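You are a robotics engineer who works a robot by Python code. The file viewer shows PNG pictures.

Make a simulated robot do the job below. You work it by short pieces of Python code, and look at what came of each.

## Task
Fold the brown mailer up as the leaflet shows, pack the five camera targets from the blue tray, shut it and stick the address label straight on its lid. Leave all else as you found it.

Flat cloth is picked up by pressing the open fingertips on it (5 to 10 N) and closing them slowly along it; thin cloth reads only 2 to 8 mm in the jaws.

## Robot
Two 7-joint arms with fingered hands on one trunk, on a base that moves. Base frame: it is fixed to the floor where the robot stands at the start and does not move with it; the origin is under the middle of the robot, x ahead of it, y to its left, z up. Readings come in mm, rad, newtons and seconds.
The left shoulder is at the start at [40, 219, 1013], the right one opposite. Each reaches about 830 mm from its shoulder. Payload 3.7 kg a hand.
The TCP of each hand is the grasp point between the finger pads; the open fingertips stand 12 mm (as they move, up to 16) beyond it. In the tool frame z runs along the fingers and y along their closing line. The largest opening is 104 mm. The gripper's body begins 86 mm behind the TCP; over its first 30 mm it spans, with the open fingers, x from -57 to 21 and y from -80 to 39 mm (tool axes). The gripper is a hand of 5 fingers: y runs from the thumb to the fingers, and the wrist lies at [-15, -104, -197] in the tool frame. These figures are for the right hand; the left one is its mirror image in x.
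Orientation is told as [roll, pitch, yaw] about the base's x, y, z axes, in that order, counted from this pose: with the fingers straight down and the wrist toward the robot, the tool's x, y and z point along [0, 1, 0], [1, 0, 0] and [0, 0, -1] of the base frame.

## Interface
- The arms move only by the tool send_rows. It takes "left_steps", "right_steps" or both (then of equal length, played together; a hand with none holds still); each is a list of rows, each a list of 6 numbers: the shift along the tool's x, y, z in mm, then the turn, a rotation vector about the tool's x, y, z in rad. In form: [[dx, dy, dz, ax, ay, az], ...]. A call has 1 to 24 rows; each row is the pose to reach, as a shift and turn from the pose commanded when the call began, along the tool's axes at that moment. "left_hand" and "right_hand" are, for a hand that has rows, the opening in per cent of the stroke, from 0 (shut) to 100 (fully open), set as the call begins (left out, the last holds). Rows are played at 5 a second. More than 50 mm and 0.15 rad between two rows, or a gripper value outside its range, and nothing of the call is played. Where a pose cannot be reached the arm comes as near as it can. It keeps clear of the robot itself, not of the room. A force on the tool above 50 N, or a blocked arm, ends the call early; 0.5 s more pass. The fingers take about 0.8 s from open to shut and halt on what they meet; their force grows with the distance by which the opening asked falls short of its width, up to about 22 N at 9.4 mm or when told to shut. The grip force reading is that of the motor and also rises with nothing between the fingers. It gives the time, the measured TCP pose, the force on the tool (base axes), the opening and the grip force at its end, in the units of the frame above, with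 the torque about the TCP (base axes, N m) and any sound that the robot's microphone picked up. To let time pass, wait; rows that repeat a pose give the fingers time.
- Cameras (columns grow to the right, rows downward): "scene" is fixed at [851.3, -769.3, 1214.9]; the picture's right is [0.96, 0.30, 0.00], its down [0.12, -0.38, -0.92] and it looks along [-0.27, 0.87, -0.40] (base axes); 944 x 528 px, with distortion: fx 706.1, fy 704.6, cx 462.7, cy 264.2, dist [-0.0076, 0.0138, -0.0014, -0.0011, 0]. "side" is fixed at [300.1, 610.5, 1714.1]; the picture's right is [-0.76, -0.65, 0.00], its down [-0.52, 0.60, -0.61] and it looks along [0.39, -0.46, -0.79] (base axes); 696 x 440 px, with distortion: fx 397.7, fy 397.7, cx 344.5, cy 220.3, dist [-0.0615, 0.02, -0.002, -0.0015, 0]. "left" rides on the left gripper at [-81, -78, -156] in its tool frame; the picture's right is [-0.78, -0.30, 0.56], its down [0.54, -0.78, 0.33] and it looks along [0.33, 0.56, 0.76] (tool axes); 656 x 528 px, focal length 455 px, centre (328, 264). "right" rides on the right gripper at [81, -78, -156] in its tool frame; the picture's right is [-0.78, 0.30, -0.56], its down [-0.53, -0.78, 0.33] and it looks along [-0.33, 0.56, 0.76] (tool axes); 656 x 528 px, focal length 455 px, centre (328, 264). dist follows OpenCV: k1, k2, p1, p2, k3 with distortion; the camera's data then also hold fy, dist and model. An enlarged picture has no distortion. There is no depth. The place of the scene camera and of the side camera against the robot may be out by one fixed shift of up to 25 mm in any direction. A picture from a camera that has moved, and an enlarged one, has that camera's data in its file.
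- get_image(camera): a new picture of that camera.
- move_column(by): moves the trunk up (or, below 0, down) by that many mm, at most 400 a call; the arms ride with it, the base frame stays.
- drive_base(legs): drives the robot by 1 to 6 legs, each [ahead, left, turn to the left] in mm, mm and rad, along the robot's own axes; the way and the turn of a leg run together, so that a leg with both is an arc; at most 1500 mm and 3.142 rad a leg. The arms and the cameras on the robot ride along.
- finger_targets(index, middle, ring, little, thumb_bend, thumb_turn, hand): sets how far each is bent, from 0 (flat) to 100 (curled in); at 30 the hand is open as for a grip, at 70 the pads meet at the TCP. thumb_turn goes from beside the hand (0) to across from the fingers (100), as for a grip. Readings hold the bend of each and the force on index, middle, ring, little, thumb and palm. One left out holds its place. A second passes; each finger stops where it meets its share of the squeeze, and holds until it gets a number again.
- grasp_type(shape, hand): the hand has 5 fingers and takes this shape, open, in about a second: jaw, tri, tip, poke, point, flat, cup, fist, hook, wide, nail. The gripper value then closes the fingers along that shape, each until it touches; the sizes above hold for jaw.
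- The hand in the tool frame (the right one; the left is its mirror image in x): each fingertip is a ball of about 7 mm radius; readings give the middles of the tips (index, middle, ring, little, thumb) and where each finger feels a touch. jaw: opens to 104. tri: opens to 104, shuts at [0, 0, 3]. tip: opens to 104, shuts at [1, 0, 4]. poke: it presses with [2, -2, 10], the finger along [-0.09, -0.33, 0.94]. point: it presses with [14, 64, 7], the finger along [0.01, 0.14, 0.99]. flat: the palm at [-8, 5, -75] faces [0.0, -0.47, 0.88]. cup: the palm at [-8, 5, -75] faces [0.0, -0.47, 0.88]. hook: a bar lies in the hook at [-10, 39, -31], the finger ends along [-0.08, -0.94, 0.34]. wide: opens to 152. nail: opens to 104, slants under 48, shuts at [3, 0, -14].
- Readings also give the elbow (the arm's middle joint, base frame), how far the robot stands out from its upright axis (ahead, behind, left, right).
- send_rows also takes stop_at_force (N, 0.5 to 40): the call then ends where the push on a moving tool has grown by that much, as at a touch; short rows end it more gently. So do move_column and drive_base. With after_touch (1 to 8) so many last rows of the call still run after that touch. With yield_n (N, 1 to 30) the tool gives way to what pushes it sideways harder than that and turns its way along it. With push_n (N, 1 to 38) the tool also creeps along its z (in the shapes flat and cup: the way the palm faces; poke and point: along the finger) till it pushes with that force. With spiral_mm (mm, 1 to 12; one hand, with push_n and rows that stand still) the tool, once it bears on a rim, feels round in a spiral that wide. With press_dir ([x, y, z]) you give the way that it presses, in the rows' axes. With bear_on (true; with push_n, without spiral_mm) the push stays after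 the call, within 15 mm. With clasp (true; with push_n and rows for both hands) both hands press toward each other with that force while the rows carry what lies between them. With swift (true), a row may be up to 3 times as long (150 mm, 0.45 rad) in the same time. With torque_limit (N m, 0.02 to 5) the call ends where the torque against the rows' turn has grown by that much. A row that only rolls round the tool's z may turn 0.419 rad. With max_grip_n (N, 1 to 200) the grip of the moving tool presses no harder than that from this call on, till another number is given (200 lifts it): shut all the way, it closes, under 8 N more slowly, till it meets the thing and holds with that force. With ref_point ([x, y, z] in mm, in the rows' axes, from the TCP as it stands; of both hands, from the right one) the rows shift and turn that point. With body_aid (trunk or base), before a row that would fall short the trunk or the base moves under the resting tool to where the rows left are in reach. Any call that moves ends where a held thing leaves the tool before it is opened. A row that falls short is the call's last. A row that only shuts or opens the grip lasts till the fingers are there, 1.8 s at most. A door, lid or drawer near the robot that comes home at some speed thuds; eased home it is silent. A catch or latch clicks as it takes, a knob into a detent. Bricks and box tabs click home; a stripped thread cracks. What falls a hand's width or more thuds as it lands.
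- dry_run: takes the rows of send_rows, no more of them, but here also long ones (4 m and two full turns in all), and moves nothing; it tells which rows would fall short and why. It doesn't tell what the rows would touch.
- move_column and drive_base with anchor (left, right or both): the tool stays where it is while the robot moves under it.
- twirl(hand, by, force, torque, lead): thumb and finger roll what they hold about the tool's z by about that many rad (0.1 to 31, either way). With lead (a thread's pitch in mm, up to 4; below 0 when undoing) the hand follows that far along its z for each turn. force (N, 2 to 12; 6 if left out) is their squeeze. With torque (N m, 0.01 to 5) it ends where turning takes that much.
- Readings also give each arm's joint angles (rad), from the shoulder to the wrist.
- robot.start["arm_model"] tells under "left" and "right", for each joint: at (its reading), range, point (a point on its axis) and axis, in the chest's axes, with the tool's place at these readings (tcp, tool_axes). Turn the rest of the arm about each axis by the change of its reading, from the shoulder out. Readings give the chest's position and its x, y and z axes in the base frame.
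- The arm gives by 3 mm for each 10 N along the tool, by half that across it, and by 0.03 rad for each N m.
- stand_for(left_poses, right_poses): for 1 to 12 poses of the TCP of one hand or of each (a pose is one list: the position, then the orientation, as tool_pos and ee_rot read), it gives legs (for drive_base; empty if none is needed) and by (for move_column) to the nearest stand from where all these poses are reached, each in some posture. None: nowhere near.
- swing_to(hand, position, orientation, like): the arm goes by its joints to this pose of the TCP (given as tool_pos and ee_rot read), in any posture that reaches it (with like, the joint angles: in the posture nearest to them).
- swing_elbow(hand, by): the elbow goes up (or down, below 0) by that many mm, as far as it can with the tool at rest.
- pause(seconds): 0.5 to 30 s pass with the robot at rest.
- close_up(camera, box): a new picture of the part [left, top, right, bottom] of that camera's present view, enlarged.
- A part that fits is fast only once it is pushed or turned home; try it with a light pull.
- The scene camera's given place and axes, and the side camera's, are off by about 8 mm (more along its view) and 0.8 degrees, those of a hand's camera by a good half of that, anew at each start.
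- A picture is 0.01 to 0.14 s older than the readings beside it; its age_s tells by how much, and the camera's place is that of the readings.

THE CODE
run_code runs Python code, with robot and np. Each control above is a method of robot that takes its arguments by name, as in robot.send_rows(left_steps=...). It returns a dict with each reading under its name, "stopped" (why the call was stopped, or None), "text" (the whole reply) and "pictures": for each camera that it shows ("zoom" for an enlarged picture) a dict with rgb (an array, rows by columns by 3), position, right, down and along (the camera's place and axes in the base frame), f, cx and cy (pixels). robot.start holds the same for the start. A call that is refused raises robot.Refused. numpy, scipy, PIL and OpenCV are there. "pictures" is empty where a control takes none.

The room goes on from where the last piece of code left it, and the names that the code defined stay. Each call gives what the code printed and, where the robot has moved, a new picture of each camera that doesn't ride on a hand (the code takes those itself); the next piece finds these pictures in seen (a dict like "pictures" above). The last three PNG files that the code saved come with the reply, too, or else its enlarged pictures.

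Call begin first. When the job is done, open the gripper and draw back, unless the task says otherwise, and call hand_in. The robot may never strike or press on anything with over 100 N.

Request:
begin()

```text
The code runs in /workdir/runs/start0.
time_s: 0.0
left_tool_pos: [586.6, 59.1, 1065.9]
left_ee_rot: [0.0, 0.0, 0.002]
left_wrist_force: [1.2, 0.4, 0.9]
left_wrist_torque: [0.02, -0.02, 0.01]
left_grip_width: 103.8
left_grasp_force: 0.1
left_shape: jaw
left_bend: [30.0, 30.0, 30.0, 30.0, 30.0, 97.0]
left_finger forces: [0.1, 0.0, 0.1, 0.1, 0.0, 0.0]
left_fingertips: [[-5.4, 57.8, 3.0], [10.8, 58.7, 3.5], [28.4, 60.2, 0.0], [43.7, 57.2, -18.5], [0.2, -59.7, 2.5]]
left_joint angles: [1.803, 0.22, -1.045, 1.194, 1.028, -1.784, 0.808]
left_elbow: [341.8, 270.3, 1097.5]
right_tool_pos: [448.5, -274.4, 1054.7]
right_ee_rot: [0.0, 0.002, 0.0]
right_wrist_force: [-0.6, -0.4, 0.2]
right_wrist_torque: [0.03, -0.03, 0.04]
right_grip_width: 103.5
right_grasp_force: 0.2
right_shape: jaw
right_bend: [30.0, 30.0, 30.0, 30.0, 30.0, 97.0]
right_finger forces: [0.0, 0.1, 0.1, 0.0, 0.1, 0.0]
right_fingertips: [[6.3, 58.2, 2.4], [-11.1, 58.1, 4.2], [-27.6, 59.0, -0.1], [-43.4, 57.1, -19.7], [0.1, -58.7, 1.7]]
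right_joint angles: [1.606, 0.902, -0.719, 1.883, -1.838, 1.998, -2.377]
right_elbow: [247.0, -462.3, 1037.4]
trunk travel left (down, up): [-250.0, 221.0]
robot x, y, heading: [0.5, -1.8, 0.001]
stands out: [663.0, 418.0, 349.0, 541.0]
chest position: [2.5, -1.4, 1012.2]
chest axes: [[1.0, 0.0, -0.002], [0.0, 1.0, 0.0012], [0.002, -0.0012, 1.0]]
at 0 s; pictures: scene, side
```

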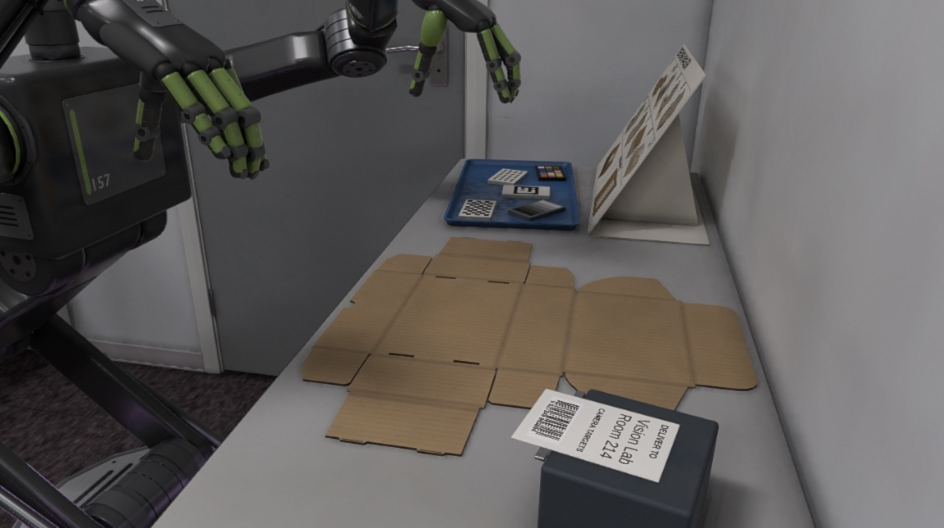

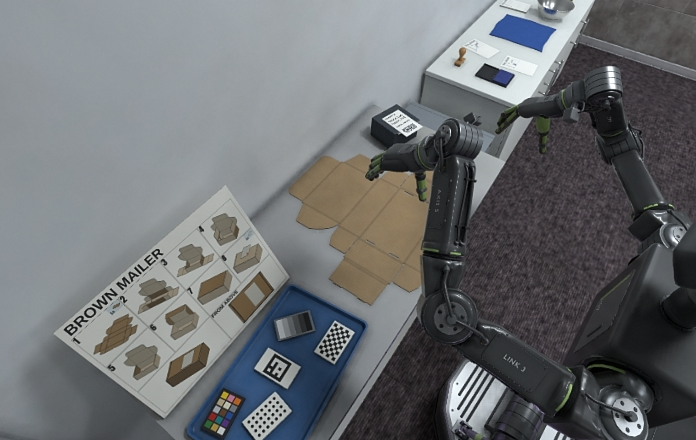

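```python
import time
from PIL import Image
print(robot.start.keys())
print(robot.start['arm_model'])
r=robot.close_up(camera='side', box=[40,175,300,425])
z=r['pictures']['zoom']; print(z['rgb'].shape, {k:v for k,v in z.items() if k!='rgb'})
Image.fromarray(z['rgb']).save('a.png')
for c in ['left','right']:
    r=robot.get_image(camera=c)
    p=r['pictures'][c]; print({k:v for k,v in p.items() if k!='rgb'})
    Image.fromarray(p['rgb']).save(c+'.png')
```

```text
dict_keys(['stopped', 'text', 'time_s', 'left_tool_pos', 'left_ee_rot', 'left_wrist_force', 'left_wrist_torque', 'left_grip_width', 'left_grasp_force', 'left_shape', 'left_bend', 'left_finger forces', 'left_fingertips', 'left_joint angles', 'left_elbow', 'right_tool_pos', 'right_ee_rot', 'right_wrist_force', 'right_wrist_torque', 'right_grip_width', 'right_grasp_force', 'right_shape', 'right_bend', 'right_finger forces', 'right_fingertips', 'right_joint angles', 'right_elbow', 'trunk travel left (down, up)', 'robot x, y, heading', 'stands out', 'chest position', 'chest axes', 'pictures', 'arm_model'])
{'left': {'at': [1.80362, 0.21991, -1.04632, 1.19415, 1.02748, -1.78442, 0.80774], 'range': [[-1.15192, 2.96706], [-0.40143, 2.56563], [-2.56563, 2.56563], [0.03491, 2.51327], [-2.86234, 2.86234], [-2.00713, 2.00713], [-3.00197, 3.00197]], 'point': [[38.0, 151.8, 0.5], [38.0, 220.3, 0.4], [128.3, 241.1, 22.0], [340.4, 272.7, 83.0], [396.1, 217.0, 137.5], [478.1, 76.7, 252.6], [511.3, 76.6, 208.7]], 'axis': [[0.0, -1.0, 0.0012], [-0.2327, 0.0011, 0.9726], [-0.9491, -0.2184, -0.2268], [0.3076, -0.4897, -0.8158], [-0.4115, 0.7046, -0.5781], [-0.5753, -0.6928, -0.4349], [-0.6037, 0.0008, 0.7972]], 'slides': [False, False, False, False, False, False, False], 'tcp': [583.0, 61.4, 55.6], 'tool_axes': [[-0.0013, 1.0, -0.002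], [1.0, 0.0013, 0.0023], [0.0023, -0.002, -1.0]]}, 'right': {'at': [1.6064, 0.90321, -0.71855, 1.88408, -1.83713, 1.9977, -2.37801], 'range': [[-1.15192, 2.96706], [-0.40143, 2.56563], [-2.56563, 2.56563], [0.03491, 2.51327], [-2.86234, 2.86234], [-2.00713, 2.00713], [-3.00197, 3.00197]], 'point': [[38.0, -149.4, 0.8], [38.0, -218.0, 0.9], [96.9, -292.7, 3.2], [244.0, -458.9, 24.0], [284.5, -412.2, 97.3], [339.0, -286.7, 241.9], [372.2, -286.7, 198.0]], 'axis': [[0.0, -1.0, 0.0012], [0.0376, -0.0012, -0.9993], [0.6187, -0.7853, 0.0242], [-0.6155, -0.4653, 0.6362], [0.2739, 0.6306, 0.7262], [-0.5509, 0.7218, -0.4189], [0.6042, -0.0014, -0.7969]], 'slides': [False, False, False, False, False, False, False], 'tcp': [444.0, -272.0, 44.9], 'tool_axes': [[0.0002, 1.0, -0.0016], [1.0, -0.0002, 0.0029], [0.0029, -0.0016, -1.0]]}}
(441, 696, 3) {'position': array([ 300.1,  610.5, 1714.1]), 'right': array([-0.7609, -0.6489,  0.    ]), 'down': array([-0.5156,  0.6045, -0.6072]), 'along': array([ 0.394 , -0.462 , -0.7945]), 'f': 674.0, 'cx': 633.2, 'cy': 78.0, 'age_s': 0.073}
{'position': array([ 508. ,  -23. , 1220.9]), 'right': array([-0.2959, -0.7764, -0.5566]), 'down': array([-0.7778,  0.534 , -0.3314]), 'along': array([ 0.5545,  0.3348, -0.7618]), 'f': 454.7, 'cx': 328.0, 'cy': 264.0, 'age_s': 0.023}
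{'position': array([ 372.6, -192.4, 1208.4]), 'right': array([ 0.2949, -0.7769,  0.5564]), 'down': array([-0.7771, -0.5337, -0.3334]), 'along': array([ 0.556 , -0.3341, -0.7611]), 'f': 454.7, 'cx': 328.0, 'cy': 264.0, 'age_s': 0.04}
at 0 s; pictures: a.png, left.png, right.png
```

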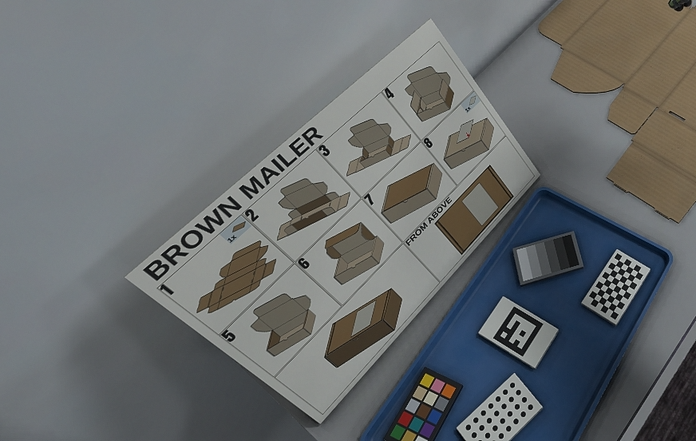

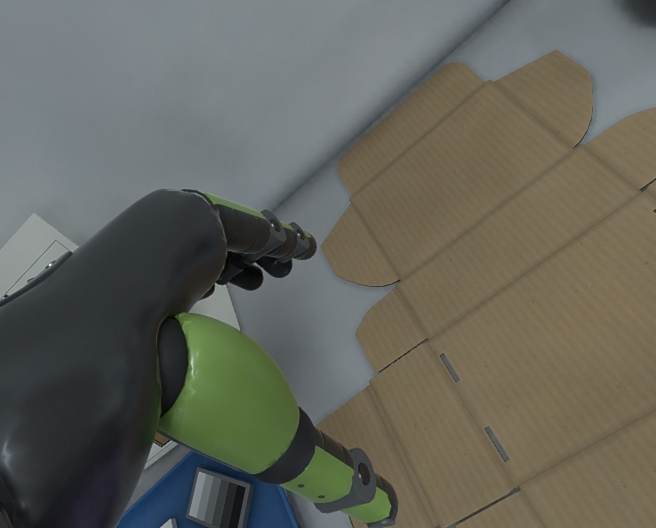

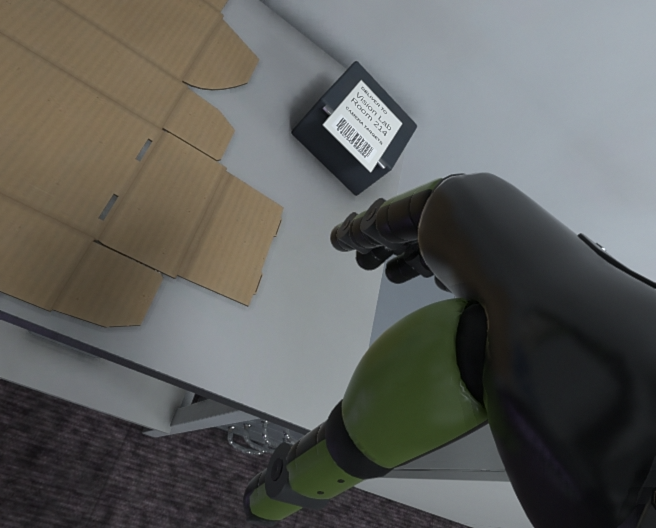

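```python
import cv2
def cam_ray(p,u,v):
    x=(u-p['cx'])/p['f']; y=(v-p['cy'])/p.get('fy',p['f'])
    if 'dist' in p and p['dist'] is not None:
        K=np.array([[p['f'],0,p['cx']],[0,p.get('fy',p['f']),p['cy']],[0,0,1]])
        x,y=cv2.undistortPoints(np.array([[[u,v]]],float),K,np.array(p['dist'],float))[0,0]
    d=x*np.array(p['right'])+y*np.array(p['down'])+np.array(p['along'])
    return np.array(p['position'],float),d/np.linalg.norm(d)
def proj(p,P):
    P=np.atleast_2d(np.array(P,float))-np.array(p['position'])
    X=P@np.array(p['right']);Y=P@np.array(p['down']);Z=P@np.array(p['along'])
    x=X/Z;y=Y/Z
    if 'dist' in p and p['dist'] is not None:
        k1,k2,p1,p2,k3=p['dist']; r2=x*x+y*y
        k=1+k1*r2+k2*r2**2+k3*r2**3
        x,y=x*k+2*p1*x*y+p2*(r2+2*x*x), y*k+p1*(r2+2*y*y)+2*p2*x*y
    return np.c_[x*p['f']+p['cx'],y*p.get('fy',p['f'])+p['cy']]
def onz(p,u,v,z):
    o,d=cam_ray(p,u,v); return o+d*(z-o[2])/d[2]
def tri(*obs):
    A=np.zeros((3,3));b=np.zeros(3);rs=[]
    for p,u,v in obs:
        o,d=cam_ray(p,u,v);M=np.eye(3)-np.outer(d,d);A+=M;b+=M@o;rs.append((M,o))
    X=np.linalg.solve(A,b)
    return X.round(1),[round(float(np.linalg.norm(M@(X-o))),1) for M,o in rs]
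S0=robot.start['pictures']
print({k:v for k,v in S0['side'].items() if k!='rgb'})
# leaflet corners in side picture
src=np.float32([[53,334],[226,185],[288,280],[165,418]])
# mosaics
tiles=[]
for (x0,y0) in [(50,290),(110,240),(170,185),(100,340),(150,290),(195,240)]:
    r=robot.close_up(camera='side', box=[x0,y0,x0+116,y0+80])
    tiles.append(r['pictures']['zoom'])
print([t['rgb'].shape for t in tiles],[t['f'] for t in tiles])
side=S0['side']
def norm_xy(p,u,v):
    o,d=cam_ray(p,u,v); return [d@p['right']/(d@p['along']), d@p['down']/(d@p['along'])]
n=np.float32([norm_xy(side,*s) for s in src])
W,H=1600,1100
Hm=cv2.getPerspectiveTransform(np.float32([[0,0],[W,0],[W,H],[0,H]]),n)
out=np.zeros((H,W,3),np.uint8)
for t in tiles:
    K=np.array([[t['f'],0,t['cx']],[0,t['f'],t['cy']],[0,0,1]])
    w=cv2.warpPerspective(t['rgb'],K@Hm,(W,H),flags=cv2.INTER_CUBIC|cv2.WARP_INVERSE_MAP)
    m=cv2.warpPerspective(np.ones(t['rgb'].shape[:2],np.uint8),K@Hm,(W,H),flags=cv2.INTER_NEAREST|cv2.WARP_INVERSE_MAP)
    m=cv2.erode(m,np.ones((9,9),np.uint8))>0
    out[m]=w[m]
Image.fromarray(np.clip(out*1.5,0,255).astype(np.uint8)).save('a.png')
```

```text
{'position': array([ 300.1,  610.5, 1714.1]), 'right': array([-0.7609, -0.6489,  0.    ]), 'down': array([-0.5156,  0.6045, -0.6072]), 'along': array([ 0.394 , -0.462 , -0.7945]), 'f': 397.7, 'cx': 344.5, 'cy': 220.3, 'fy': 397.7, 'dist': array([-0.0615,  0.02  , -0.002 , -0.0015,  0.    ]), 'model': 'radial', 'age_s': 0.073}
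[(441, 696, 3), (441, 696, 3), (441, 696, 3), (441, 696, 3), (441, 696, 3), (441, 696, 3)] [2066.9, 2127.2, 2167.7, 2044.2, 2105.2, 2154.1]
at 0 s; pictures: a.png
```

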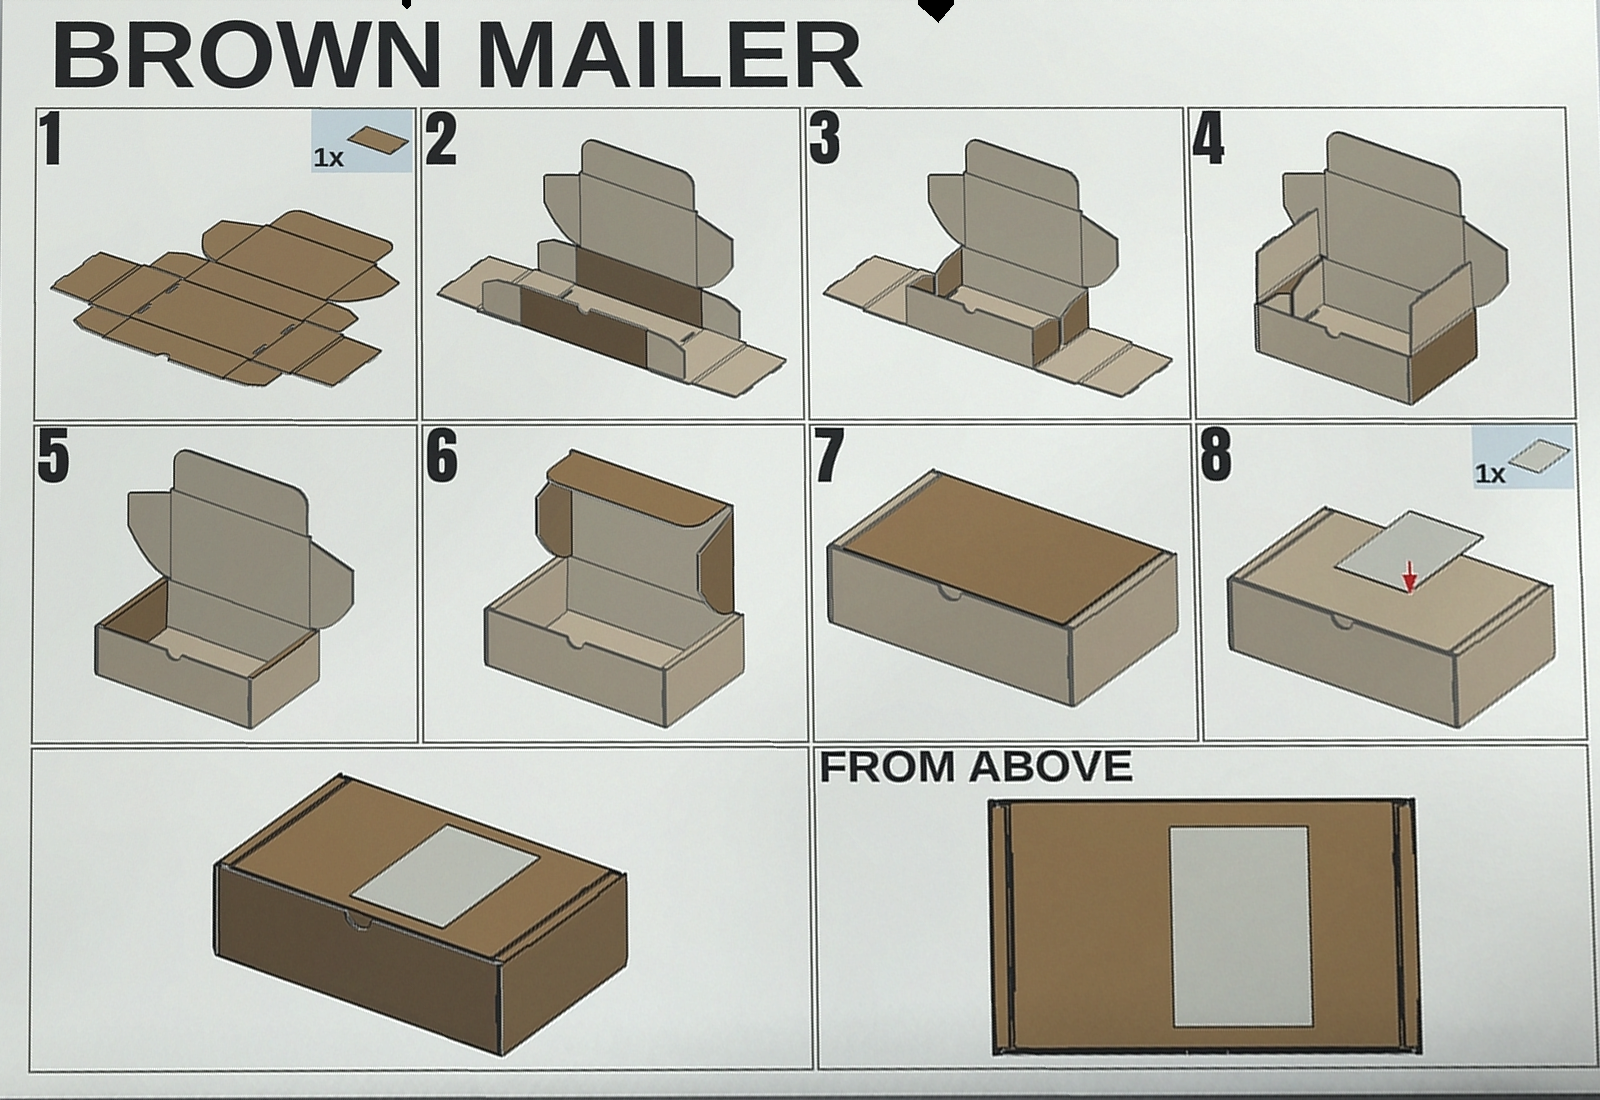

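```python
scene=S0['scene']; side=S0['side']
L0=robot.get_image(camera='left')['pictures']['left']; R0=robot.get_image(camera='right')['pictures']['right']
print('slotL back',tri((scene,499,282),(L0,450,367)))
print('slotL front',tri((scene,446,278),(L0,497,443)))
print('slotR back',tri((scene,466,362),(R0,144,150)))
print('slotR front',tri((scene,401,355),(R0,108,207)))
print('corner',tri((scene,462,455),(R0,282,207)))
print('corner',tri((scene,326,436),(R0,248,305)))
print('corner',tri((scene,451,237),(side,371,305)))
print('corner',tri((scene,532,243),(side,329,279)))
def ortho(p,z,x0,x1,y0,y1,s=1.0):
    # picture: up = +x, left = +y
    xs=np.arange(x1,x0,-1/s); ys=np.arange(y1,y0,-1/s)
    X,Y=np.meshgrid(xs,ys,indexing='ij')
    uv=proj(p,np.c_[X.ravel(),Y.ravel(),np.full(X.size,z)]).astype(np.float32).reshape(X.shape+(2,))
    return cv2.remap(p['rgb'],uv[...,0],uv[...,1],cv2.INTER_CUBIC)
def grid(im,x0,x1,y0,y1,s,step=50):
    im=im.copy()
    for x in range(int(np.ceil(x0/step))*step,int(x1)+1,step):
        r=int(round((x1-x)*s)); ov=im.copy(); cv2.line(ov,(0,r),(im.shape[1],r),(0,255,255),1); im=cv2.addWeighted(ov,.3,im,.7,0); cv2.putText(im,str(x),(2,r-2),0,0.4,(255,255,0),1)
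    for y in range(int(np.ceil(y0/step))*step,int(y1)+1,step):
        c=int(round((y1-y)*s)); ov=im.copy(); cv2.line(ov,(c,0),(c,im.shape[0]),(0,255,255),1); im=cv2.addWeighted(ov,.3,im,.7,0); cv2.putText(im,str(y),(c+2,12),0,0.4,(255,255,0),1)
    return im
```

```text
slotL back (array([637.2,  83.2, 802. ]), [2.3, 2.3])
slotL front (array([562.8,  75.9, 801.5]), [2.2, 2.2])
slotR back (array([ 657.1, -139.5,  806.9]), [3.5, 3.5])
slotR front (array([ 583.5, -146. ,  806.6]), [3.6, 3.6])
corner (array([ 699.1, -288.7,  806.4]), [3.1, 3.1])
corner (array([ 571.2, -301.1,  807.7]), [3.5, 3.5])
corner (array([525.4, 236.7, 799.3]), [5.2, 5.2])
corner (array([654.5, 250.5, 799.6]), [4.8, 4.8])
at 0 s; pictures: none, as the robot has not moved
```

```python
B=(380,1060,-560,640)
a=grid(ortho(scene,803,*B,1.2),*B,1.2)
Image.fromarray(a).save('a.png')
B2=(420,1000,-360,300)
b=grid(ortho(L0,803,*B2,1.3),*B2,1.3); c=grid(ortho(R0,803,*B2,1.3),*B2,1.3)
Image.fromarray(np.hstack([b,c])).save('b.png')
Image.fromarray(grid(ortho(side,803,*B,1.2),*B,1.2)).save('c.png')
```

```text
at 0 s; pictures: a.png, b.png, c.png
```

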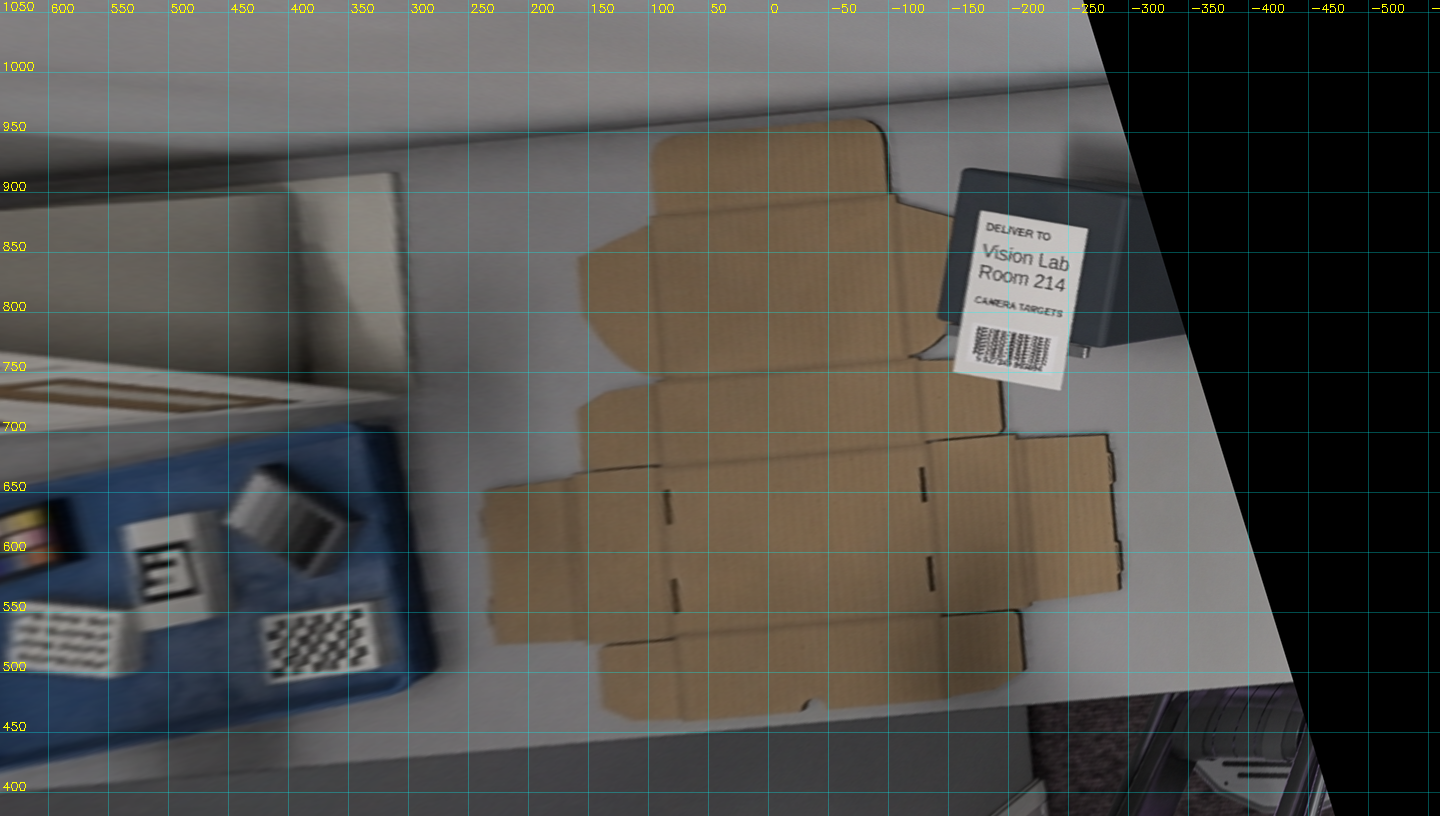

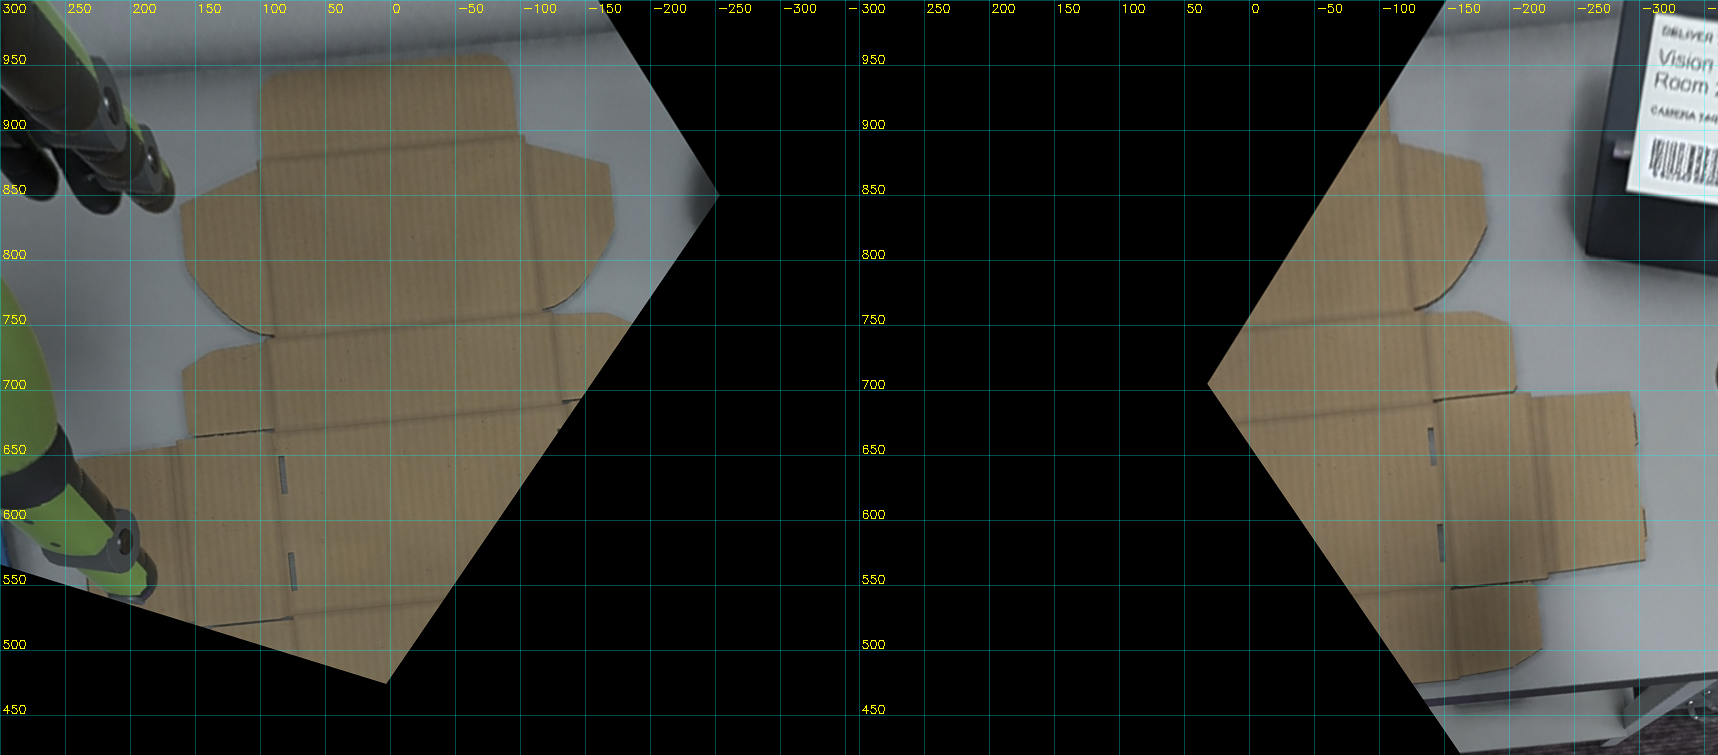

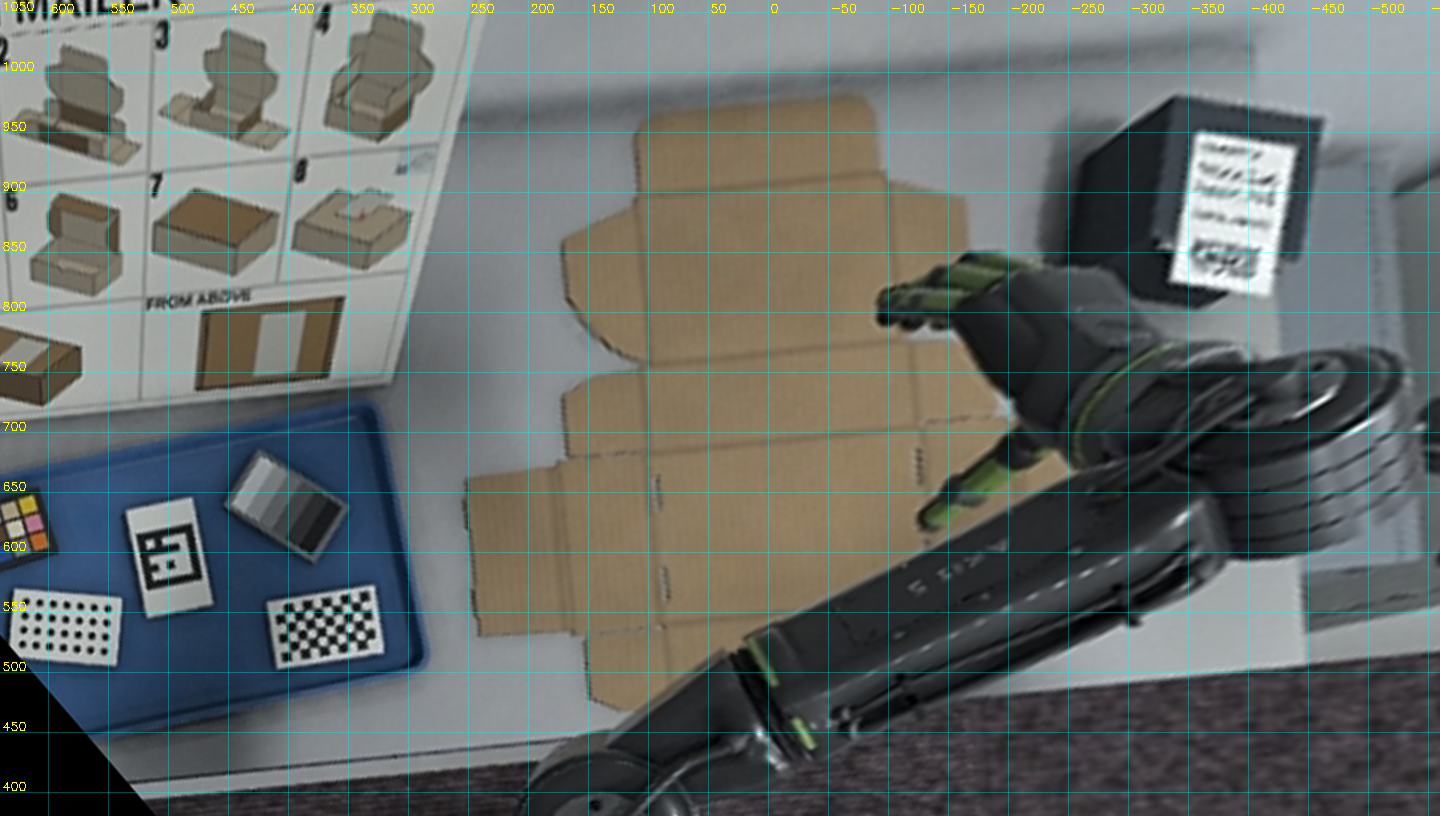

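```python
def zoom(cam,box,name=None):
    z=robot.close_up(camera=cam,box=[int(b) for b in box])['pictures']['zoom']
    if name: Image.fromarray(z['rgb']).save(name)
    return z
z1=zoom('scene',[290,320,530,470],'a.png')
z2=zoom('scene',[520,260,780,420],'b.png')
z3=zoom('scene',[490,370,730,520],'c.png')
```

```text
at 0 s; pictures: a.png, b.png, c.png
```

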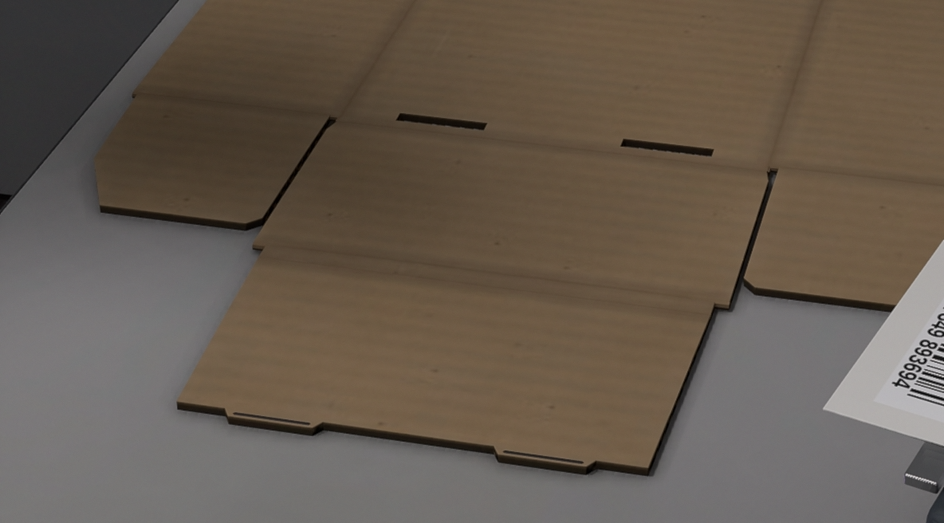

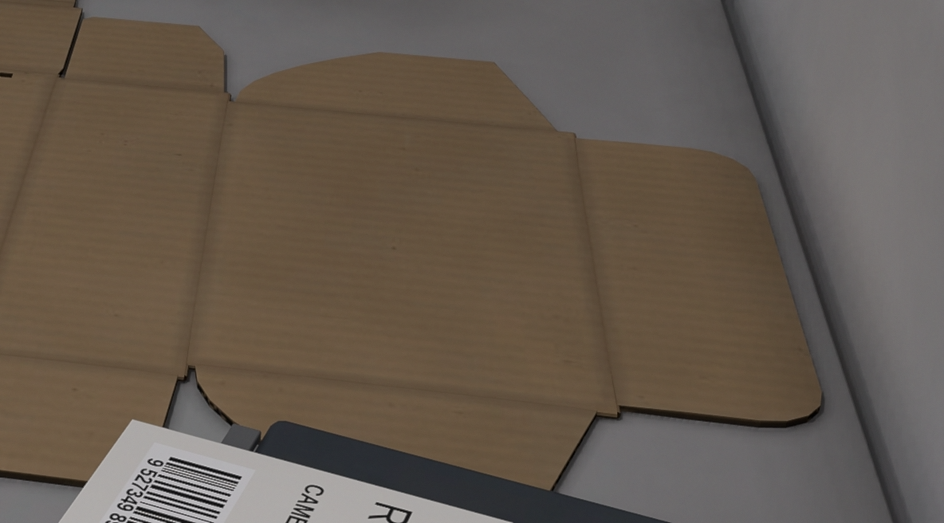

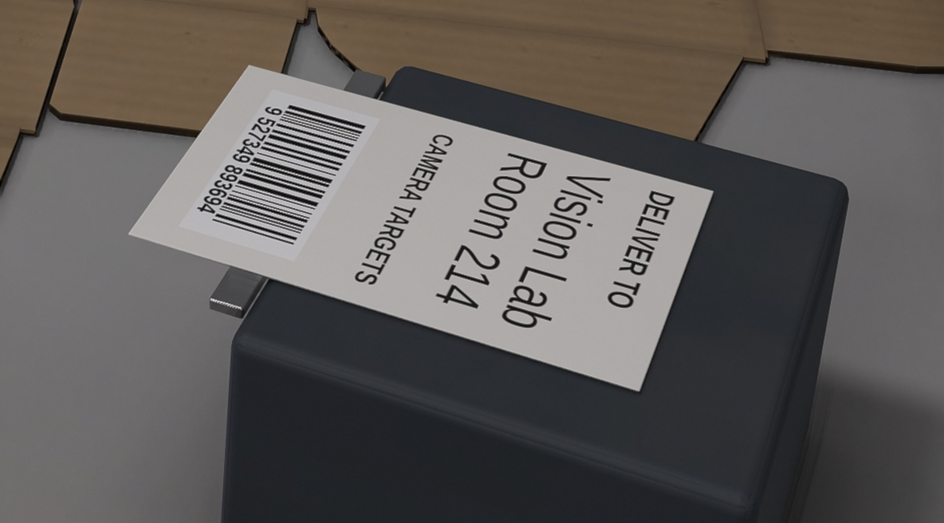

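```python
from scipy.spatial.transform import Rotation as Rot, Slerp
np.set_printoptions(suppress=True,precision=3,linewidth=160)
RB=np.array([[0,1,0],[1,0,0],[0,0,-1.]]).T
def rpy2R(r): return Rot.from_euler('xyz',r).as_matrix()@RB
def R2rpy(R): return Rot.from_matrix(R@RB.T).as_euler('xyz')
ST={'r':robot.start}; LOG=[]
def upd(r):
    if 'left_tool_pos' in r: ST['r']=r; LOG.append({k:v for k,v in r.items() if k!='pictures'})
    return r
def meas(h):
    r=ST['r']; return np.array(r[h+'_tool_pos'],float), rpy2R(r[h+'_ee_rot'])
def tips(h):
    p,R=meas(h); return p+np.array(ST['r'][h+'_fingertips'])@R.T
def label(im,t):
    im=np.ascontiguousarray(im).copy(); cv2.putText(im,t,(8,26),0,0.8,(255,255,0),2); return im
def bright(im,g=0.7): return (255*(im/255.)**g).astype(np.uint8)
ims=[]
for s in ['point','poke','flat','hook','nail','tip']:
    r=upd(robot.grasp_type(shape=s,hand='right'))
    print(s,r['right_bend'],r['right_fingertips'],r['right_grip_width'])
    z=zoom('scene',[40,0,400,200])
    ims.append(label(cv2.resize(bright(z['rgb'][:,100:800]),(560,420)),s))
Image.fromarray(np.vstack([np.hstack(ims[:3]),np.hstack(ims[3:])])).save('a.png')
print(r['text'])
```

```text
point [27.0, 96.0, 97.0, 96.0, 90.0, 52.0] [[14.0, 64.3, -1.6], [-10.6, -7.9, -52.1], [-25.2, -11.6, -56.7], [-38.4, -11.4, -62.1], [15.4, 40.3, -25.3]] 0.0
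poke [65.0, 92.0, 93.0, 92.0, 100.0, 95.0] [[0.8, 7.5, 4.5], [-8.5, -3.2, -44.8], [-24.8, -6.9, -52.2], [-38.1, -8.8, -56.3], [9.8, -0.2, -38.4]] 0.0
flat [1.0, 2.0, 8.0, 16.0, 34.0, 17.0] [[11.1, 94.9, -22.5], [-11.2, 103.1, -17.4], [-31.9, 88.8, -16.2], [-54.5, 64.9, -27.8], [42.9, 55.2, -46.8]] 96.0
hook [57.0, 51.0, 56.0, 62.0, 74.0, 13.0] [[8.1, 34.7, -16.2], [-10.1, 37.2, -8.8], [-27.5, 32.9, -14.7], [-47.8, 26.0, -29.3], [48.8, 50.6, -43.6]] 40.0
nail [30.0, 91.0, 94.0, 94.0, 32.0, 90.0] [[-0.1, 58.3, 2.3], [-9.7, -2.6, -44.4], [-25.2, -6.8, -53.6], [-35.8, -7.0, -58.5], [7.7, -55.1, 3.4]] 99.7
tip [30.0, 93.0, 95.0, 96.0, 18.0, 97.0] [[-0.1, 58.3, 2.3], [-8.3, -3.9, -46.7], [-25.8, -7.3, -54.9], [-36.1, -7.9, -60.6], [0.2, -59.9, 0.7]] 100.8
time_s: 6.8
left_tool_pos: [586.5, 58.7, 1065.8]
left_ee_rot: [0.002, 0.002, 0.002]
left_wrist_force: [0.3, -0.5, 0.1]
left_wrist_torque: [0.03, -0.01, 0.01]
left_grip_width: 103.8
left_grasp_force: 0.0
left_shape: jaw
left_bend: [30.0, 30.0, 30.0, 30.0, 30.0, 97.0]
left_finger forces: [0.0, 0.0, 0.0, 0.0, 0.1, 0.0]
left_fingertips: [[-5.4, 57.8, 3.0], [10.8, 58.7, 3.5], [28.4, 60.2, 0.0], [43.7, 57.2, -18.5], [0.2, -59.7, 2.5]]
left_joint angles: [1.805, 0.218, -1.047, 1.192, 1.028, -1.785, 0.808]
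left_elbow: [341.8, 270.3, 1097.5]
right_tool_pos: [448.3, -274.8, 1054.4]
right_ee_rot: [0.002, 0.002, 0.0]
right_wrist_force: [-0.1, -0.7, 0.0]
right_wrist_torque: [0.0, -0.01, -0.03]
right_grip_width: 100.8
right_grasp_force: 0.0
right_shape: tip
right_bend: [30.0, 93.0, 95.0, 96.0, 18.0, 97.0]
right_finger forces: [0.1, 0.0, 0.0, 0.0, 0.0, 0.1]
right_fingertips: [[-0.1, 58.3, 2.3], [-8.3, -3.9, -46.7], [-25.8, -7.3, -54.9], [-36.1, -7.9, -60.6], [0.2, -59.9, 0.7]]
right_joint angles: [1.606, 0.904, -0.717, 1.883, -1.836, 1.997, -2.379]
right_elbow: [247.0, -462.3, 1037.4]
trunk travel left (down, up): [-250.0, 221.0]
robot x, y, heading: [0.5, -1.8, 0.001]
stands out: [663.0, 418.0, 348.0, 541.0]
chest position: [2.5, -1.4, 1012.2]
chest axes: [[1.0, 0.0, -0.0019], [0.0, 1.0, 0.0012], [0.0019, -0.0012, 1.0]]
at 7 s; pictures: scene, side, a.png
```

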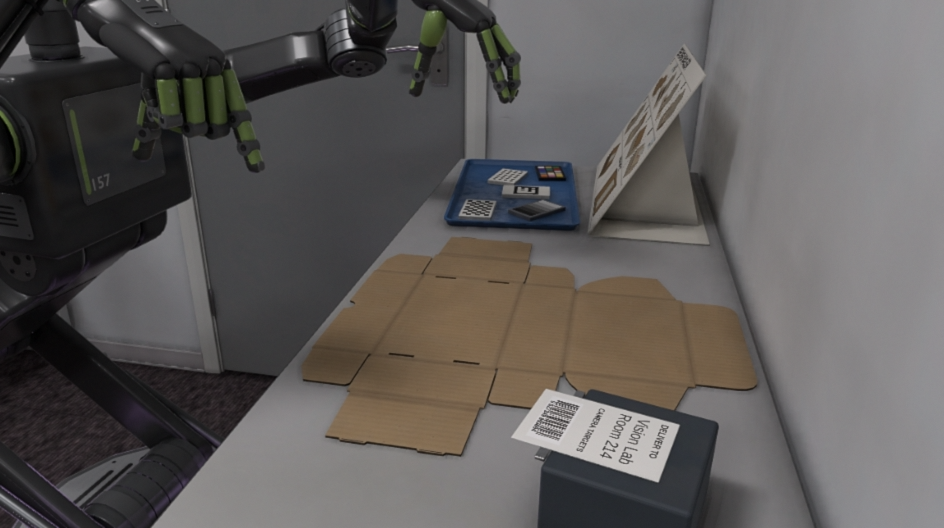

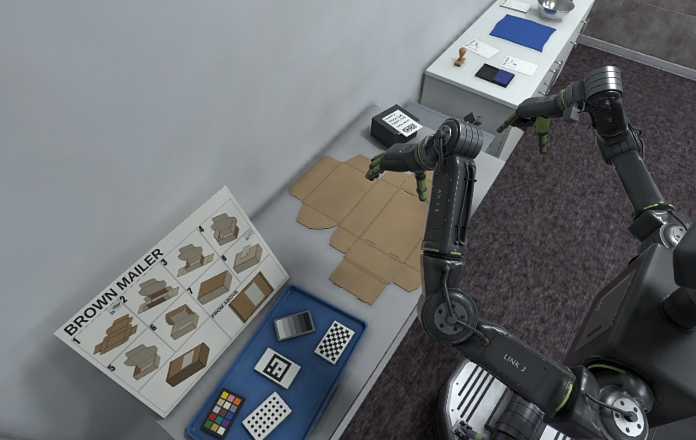

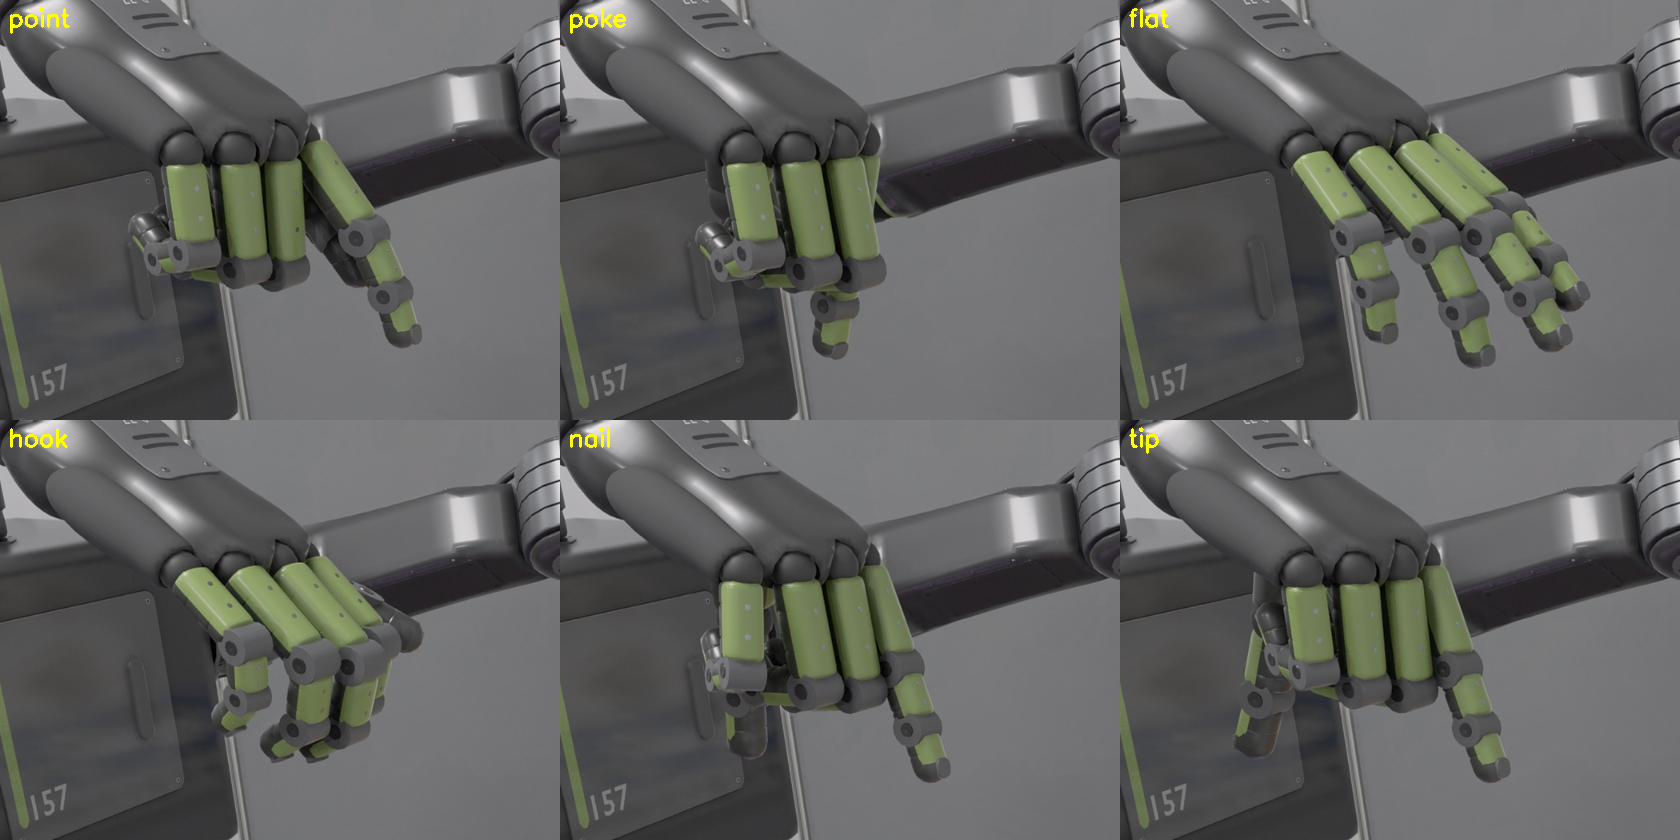

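```python
CMD={h:meas(h) for h in ['left','right']}
def sync(h): CMD[h]=meas(h)
def rel(h,p,R):
    p0,R0=CMD[h]
    return list(map(float,np.r_[R0.T@(np.array(p)-p0),Rot.from_matrix(R0.T@R).as_rotvec()]))
def interp(a,b,step=25,astep=0.1,n=None):
    (p0,R0),(p1,R1)=a,b
    rv=Rot.from_matrix(R0.T@R1).as_rotvec()
    if n is None: n=max(1,int(np.ceil(max(np.linalg.norm(np.array(p1)-p0)/step,np.linalg.norm(rv)/astep)-1e-6)))
    return [(p0+(np.array(p1)-p0)*i/n,R0@Rot.from_rotvec(rv*i/n).as_matrix()) for i in range(1,n+1)]
def brief(h):
    r=ST['r']; p,R=meas(h)
    return f"{h[0].upper()} p={p.round(1)} rpy={np.array(r[h+'_ee_rot'])} F={np.array(r[h+'_wrist_force'])} w={r[h+'_grip_width']} ff={r[h+'_finger forces']}"
KNOWN=None
def extra(r):
    ls=[l for l in r['text'].split('\n') if l.split(':')[0] not in robot.start]
    return ' | '.join(ls)
def play(paths,grip=None,quiet=False,**kw):
    # paths: {hand:[(p,R),...]}
    n=max(len(v) for v in paths.values())
    paths={h:list(v)+[v[-1]]*(n-len(v)) for h,v in paths.items()}
    i=0
    while i<n:
        j=min(n,i+24); a=dict(kw)
        for h,v in paths.items():
            a[h+'_steps']=[rel(h,*q) for q in v[i:j]]
            if grip and h in grip and i==0: a[h+'_hand']=grip[h]
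        r=upd(robot.send_rows(**a))
        e=extra(r)
        if e: print('  >>',e)
        if r['stopped'] or 'push_n' in kw or 'yield_n' in kw:
            for h in paths: sync(h)
        else:
            for h,v in paths.items():
                CMD[h]=(np.array(v[j-1][0],float),v[j-1][1])
        if r['stopped']:
            print('STOPPED',r['stopped']); break
        i=j
    if not quiet:
        for h in paths:
            print(brief(h),'err',(meas(h)[0]-CMD[h][0]).round(1),round(Rot.from_matrix(CMD[h][1].T@meas(h)[1]).magnitude(),3))
    return r
def move(h,p=None,R=None,step=25,astep=0.1,grip=None,hold=0,**kw):
    p=CMD[h][0] if p is None else np.array(p,float); R=CMD[h][1] if R is None else R
    path=interp(CMD[h],(p,R),step,astep); path+= [path[-1]]*hold
    return play({h:path},grip=None if grip is None else {h:grip},**kw)
def shape(h,s): 
    r=upd(robot.grasp_type(shape=s,hand=h)); e=extra(r)
    if e: print('  >>',e)
    return r
shape('right','nail')
ims=[]
for g in [60,45,30,10,0]:
    r=move('right',grip=g,hold=2)
    print(g,r['right_bend'],r['right_fingertips'],r['right_grip_width'])
    z=zoom('scene',[110,90,290,210])
    ims.append(label(cv2.resize(bright(z['rgb'][:,100:800]),(560,420)),str(g)))
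    if g==30: rr=robot.get_image(camera='right')['pictures']['right']['rgb']
ims.append(cv2.resize(bright(rr),(560,420)))
Image.fromarray(np.vstack([np.hstack(ims[:3]),np.hstack(ims[3:])])).save('a.png')
```

```text
>> left_mean force: [-0.06, 0.06, -0.1] | right_mean force: [0.06, 0.1, 0.05] | right joints allow a turn about the tool's z of: [2.094, -0.524]
R p=[ 447.1 -273.1 1056.5] rpy=[0.002 0.002 0.   ] F=[ 0.4  0.6 -0.4] w=62.8 ff=[0.0, 0.1, 0.0, 0.0, 0.0, 0.1] err [-1.2  1.7  2.1] 0.0
60 [49.0, 93.0, 95.0, 96.0, 38.0, 100.0] [[0.0, 38.1, -2.7], [-8.3, -3.9, -46.7], [-25.8, -7.3, -54.9], [-35.2, -8.4, -62.0], [-0.2, -38.6, -3.8]] 62.8
  >> left_mean force: [-0.02, 0.21, -0.12] | right_mean force: [-0.07, -0.07, -0.13] | right joints allow a turn about the tool's z of: [2.094, -0.524]
R p=[ 447.1 -273.4 1056.4] rpy=[0.002 0.002 0.   ] F=[ 0.2  0.2 -0.3] w=46.3 ff=[0.1, 0.0, 0.0, 0.1, 0.0, 0.0] err [-1.2  1.4  2. ] 0.0
45 [61.0, 93.0, 95.0, 97.0, 39.0, 100.0] [[0.6, 30.3, -13.3], [-8.3, -3.9, -46.7], [-24.6, -6.5, -56.6], [-35.2, -8.4, -62.0], [0.5, -31.6, -14.7]] 46.3
  >> left_mean force: [0.09, -0.02, 0.01] | right_mean force: [-0.03, 0.16, -0.07] | right joints allow a turn about the tool's z of: [2.094, -0.524]
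R p=[ 447.1 -273.4 1056.4] rpy=[0.002 0.002 0.   ] F=[ 0.2 -0.5  0.5] w=29.9 ff=[0.0, 0.1, 0.1, 0.0, 0.0, 0.0] err [-1.2  1.4  2. ] 0.0
30 [70.0, 93.0, 95.0, 96.0, 50.0, 100.0] [[2.7, 21.8, -13.4], [-8.3, -3.9, -46.7], [-24.0, -7.5, -54.6], [-35.2, -8.4, -62.0], [2.2, -23.4, -15.5]] 29.9
  >> left_mean force: [0.13, -0.14, 0.11] | right_mean force: [0.18, 0.28, 0.31] | right joints allow a turn about the tool's z of: [2.094, -0.524]
R p=[ 447.1 -273.4 1056.4] rpy=[0.002 0.002 0.   ] F=[ 0.1  0.6 -0.5] w=10.0 ff=[0.0, 0.0, 0.0, 0.0, 0.1, 0.0] err [-1.2  1.4  2. ] 0.0
10 [74.0, 93.0, 95.0, 96.0, 50.0, 100.0] [[2.8, 11.6, -12.6], [-8.3, -3.9, -46.7], [-24.0, -7.5, -54.6], [-35.2, -8.4, -62.0], [2.3, -12.9, -15.0]] 10.0
  >> left_mean force: [-0.02, -0.05, 0.05] | right_mean force: [0.12, -0.11, -0.03] | right joints allow a turn about the tool's z of: [2.094, -0.524]
R p=[ 447.1 -273.4 1056.4] rpy=[0.002 0.002 0.   ] F=[ 0.4  0.2 -0.8] w=0.0 ff=[0.1, 0.0, 0.1, 0.1, 0.0, 0.1] err [-1.2  1.4  2. ] 0.0
0 [77.0, 96.0, 98.0, 99.0, 51.0, 100.0] [[5.6, 2.6, -14.1], [-9.1, -4.4, -52.2], [-24.4, -6.4, -59.6], [-36.2, -7.6, -65.7], [3.2, -6.2, -15.5]] 0.0
at 16 s; pictures: scene, side, a.png
```

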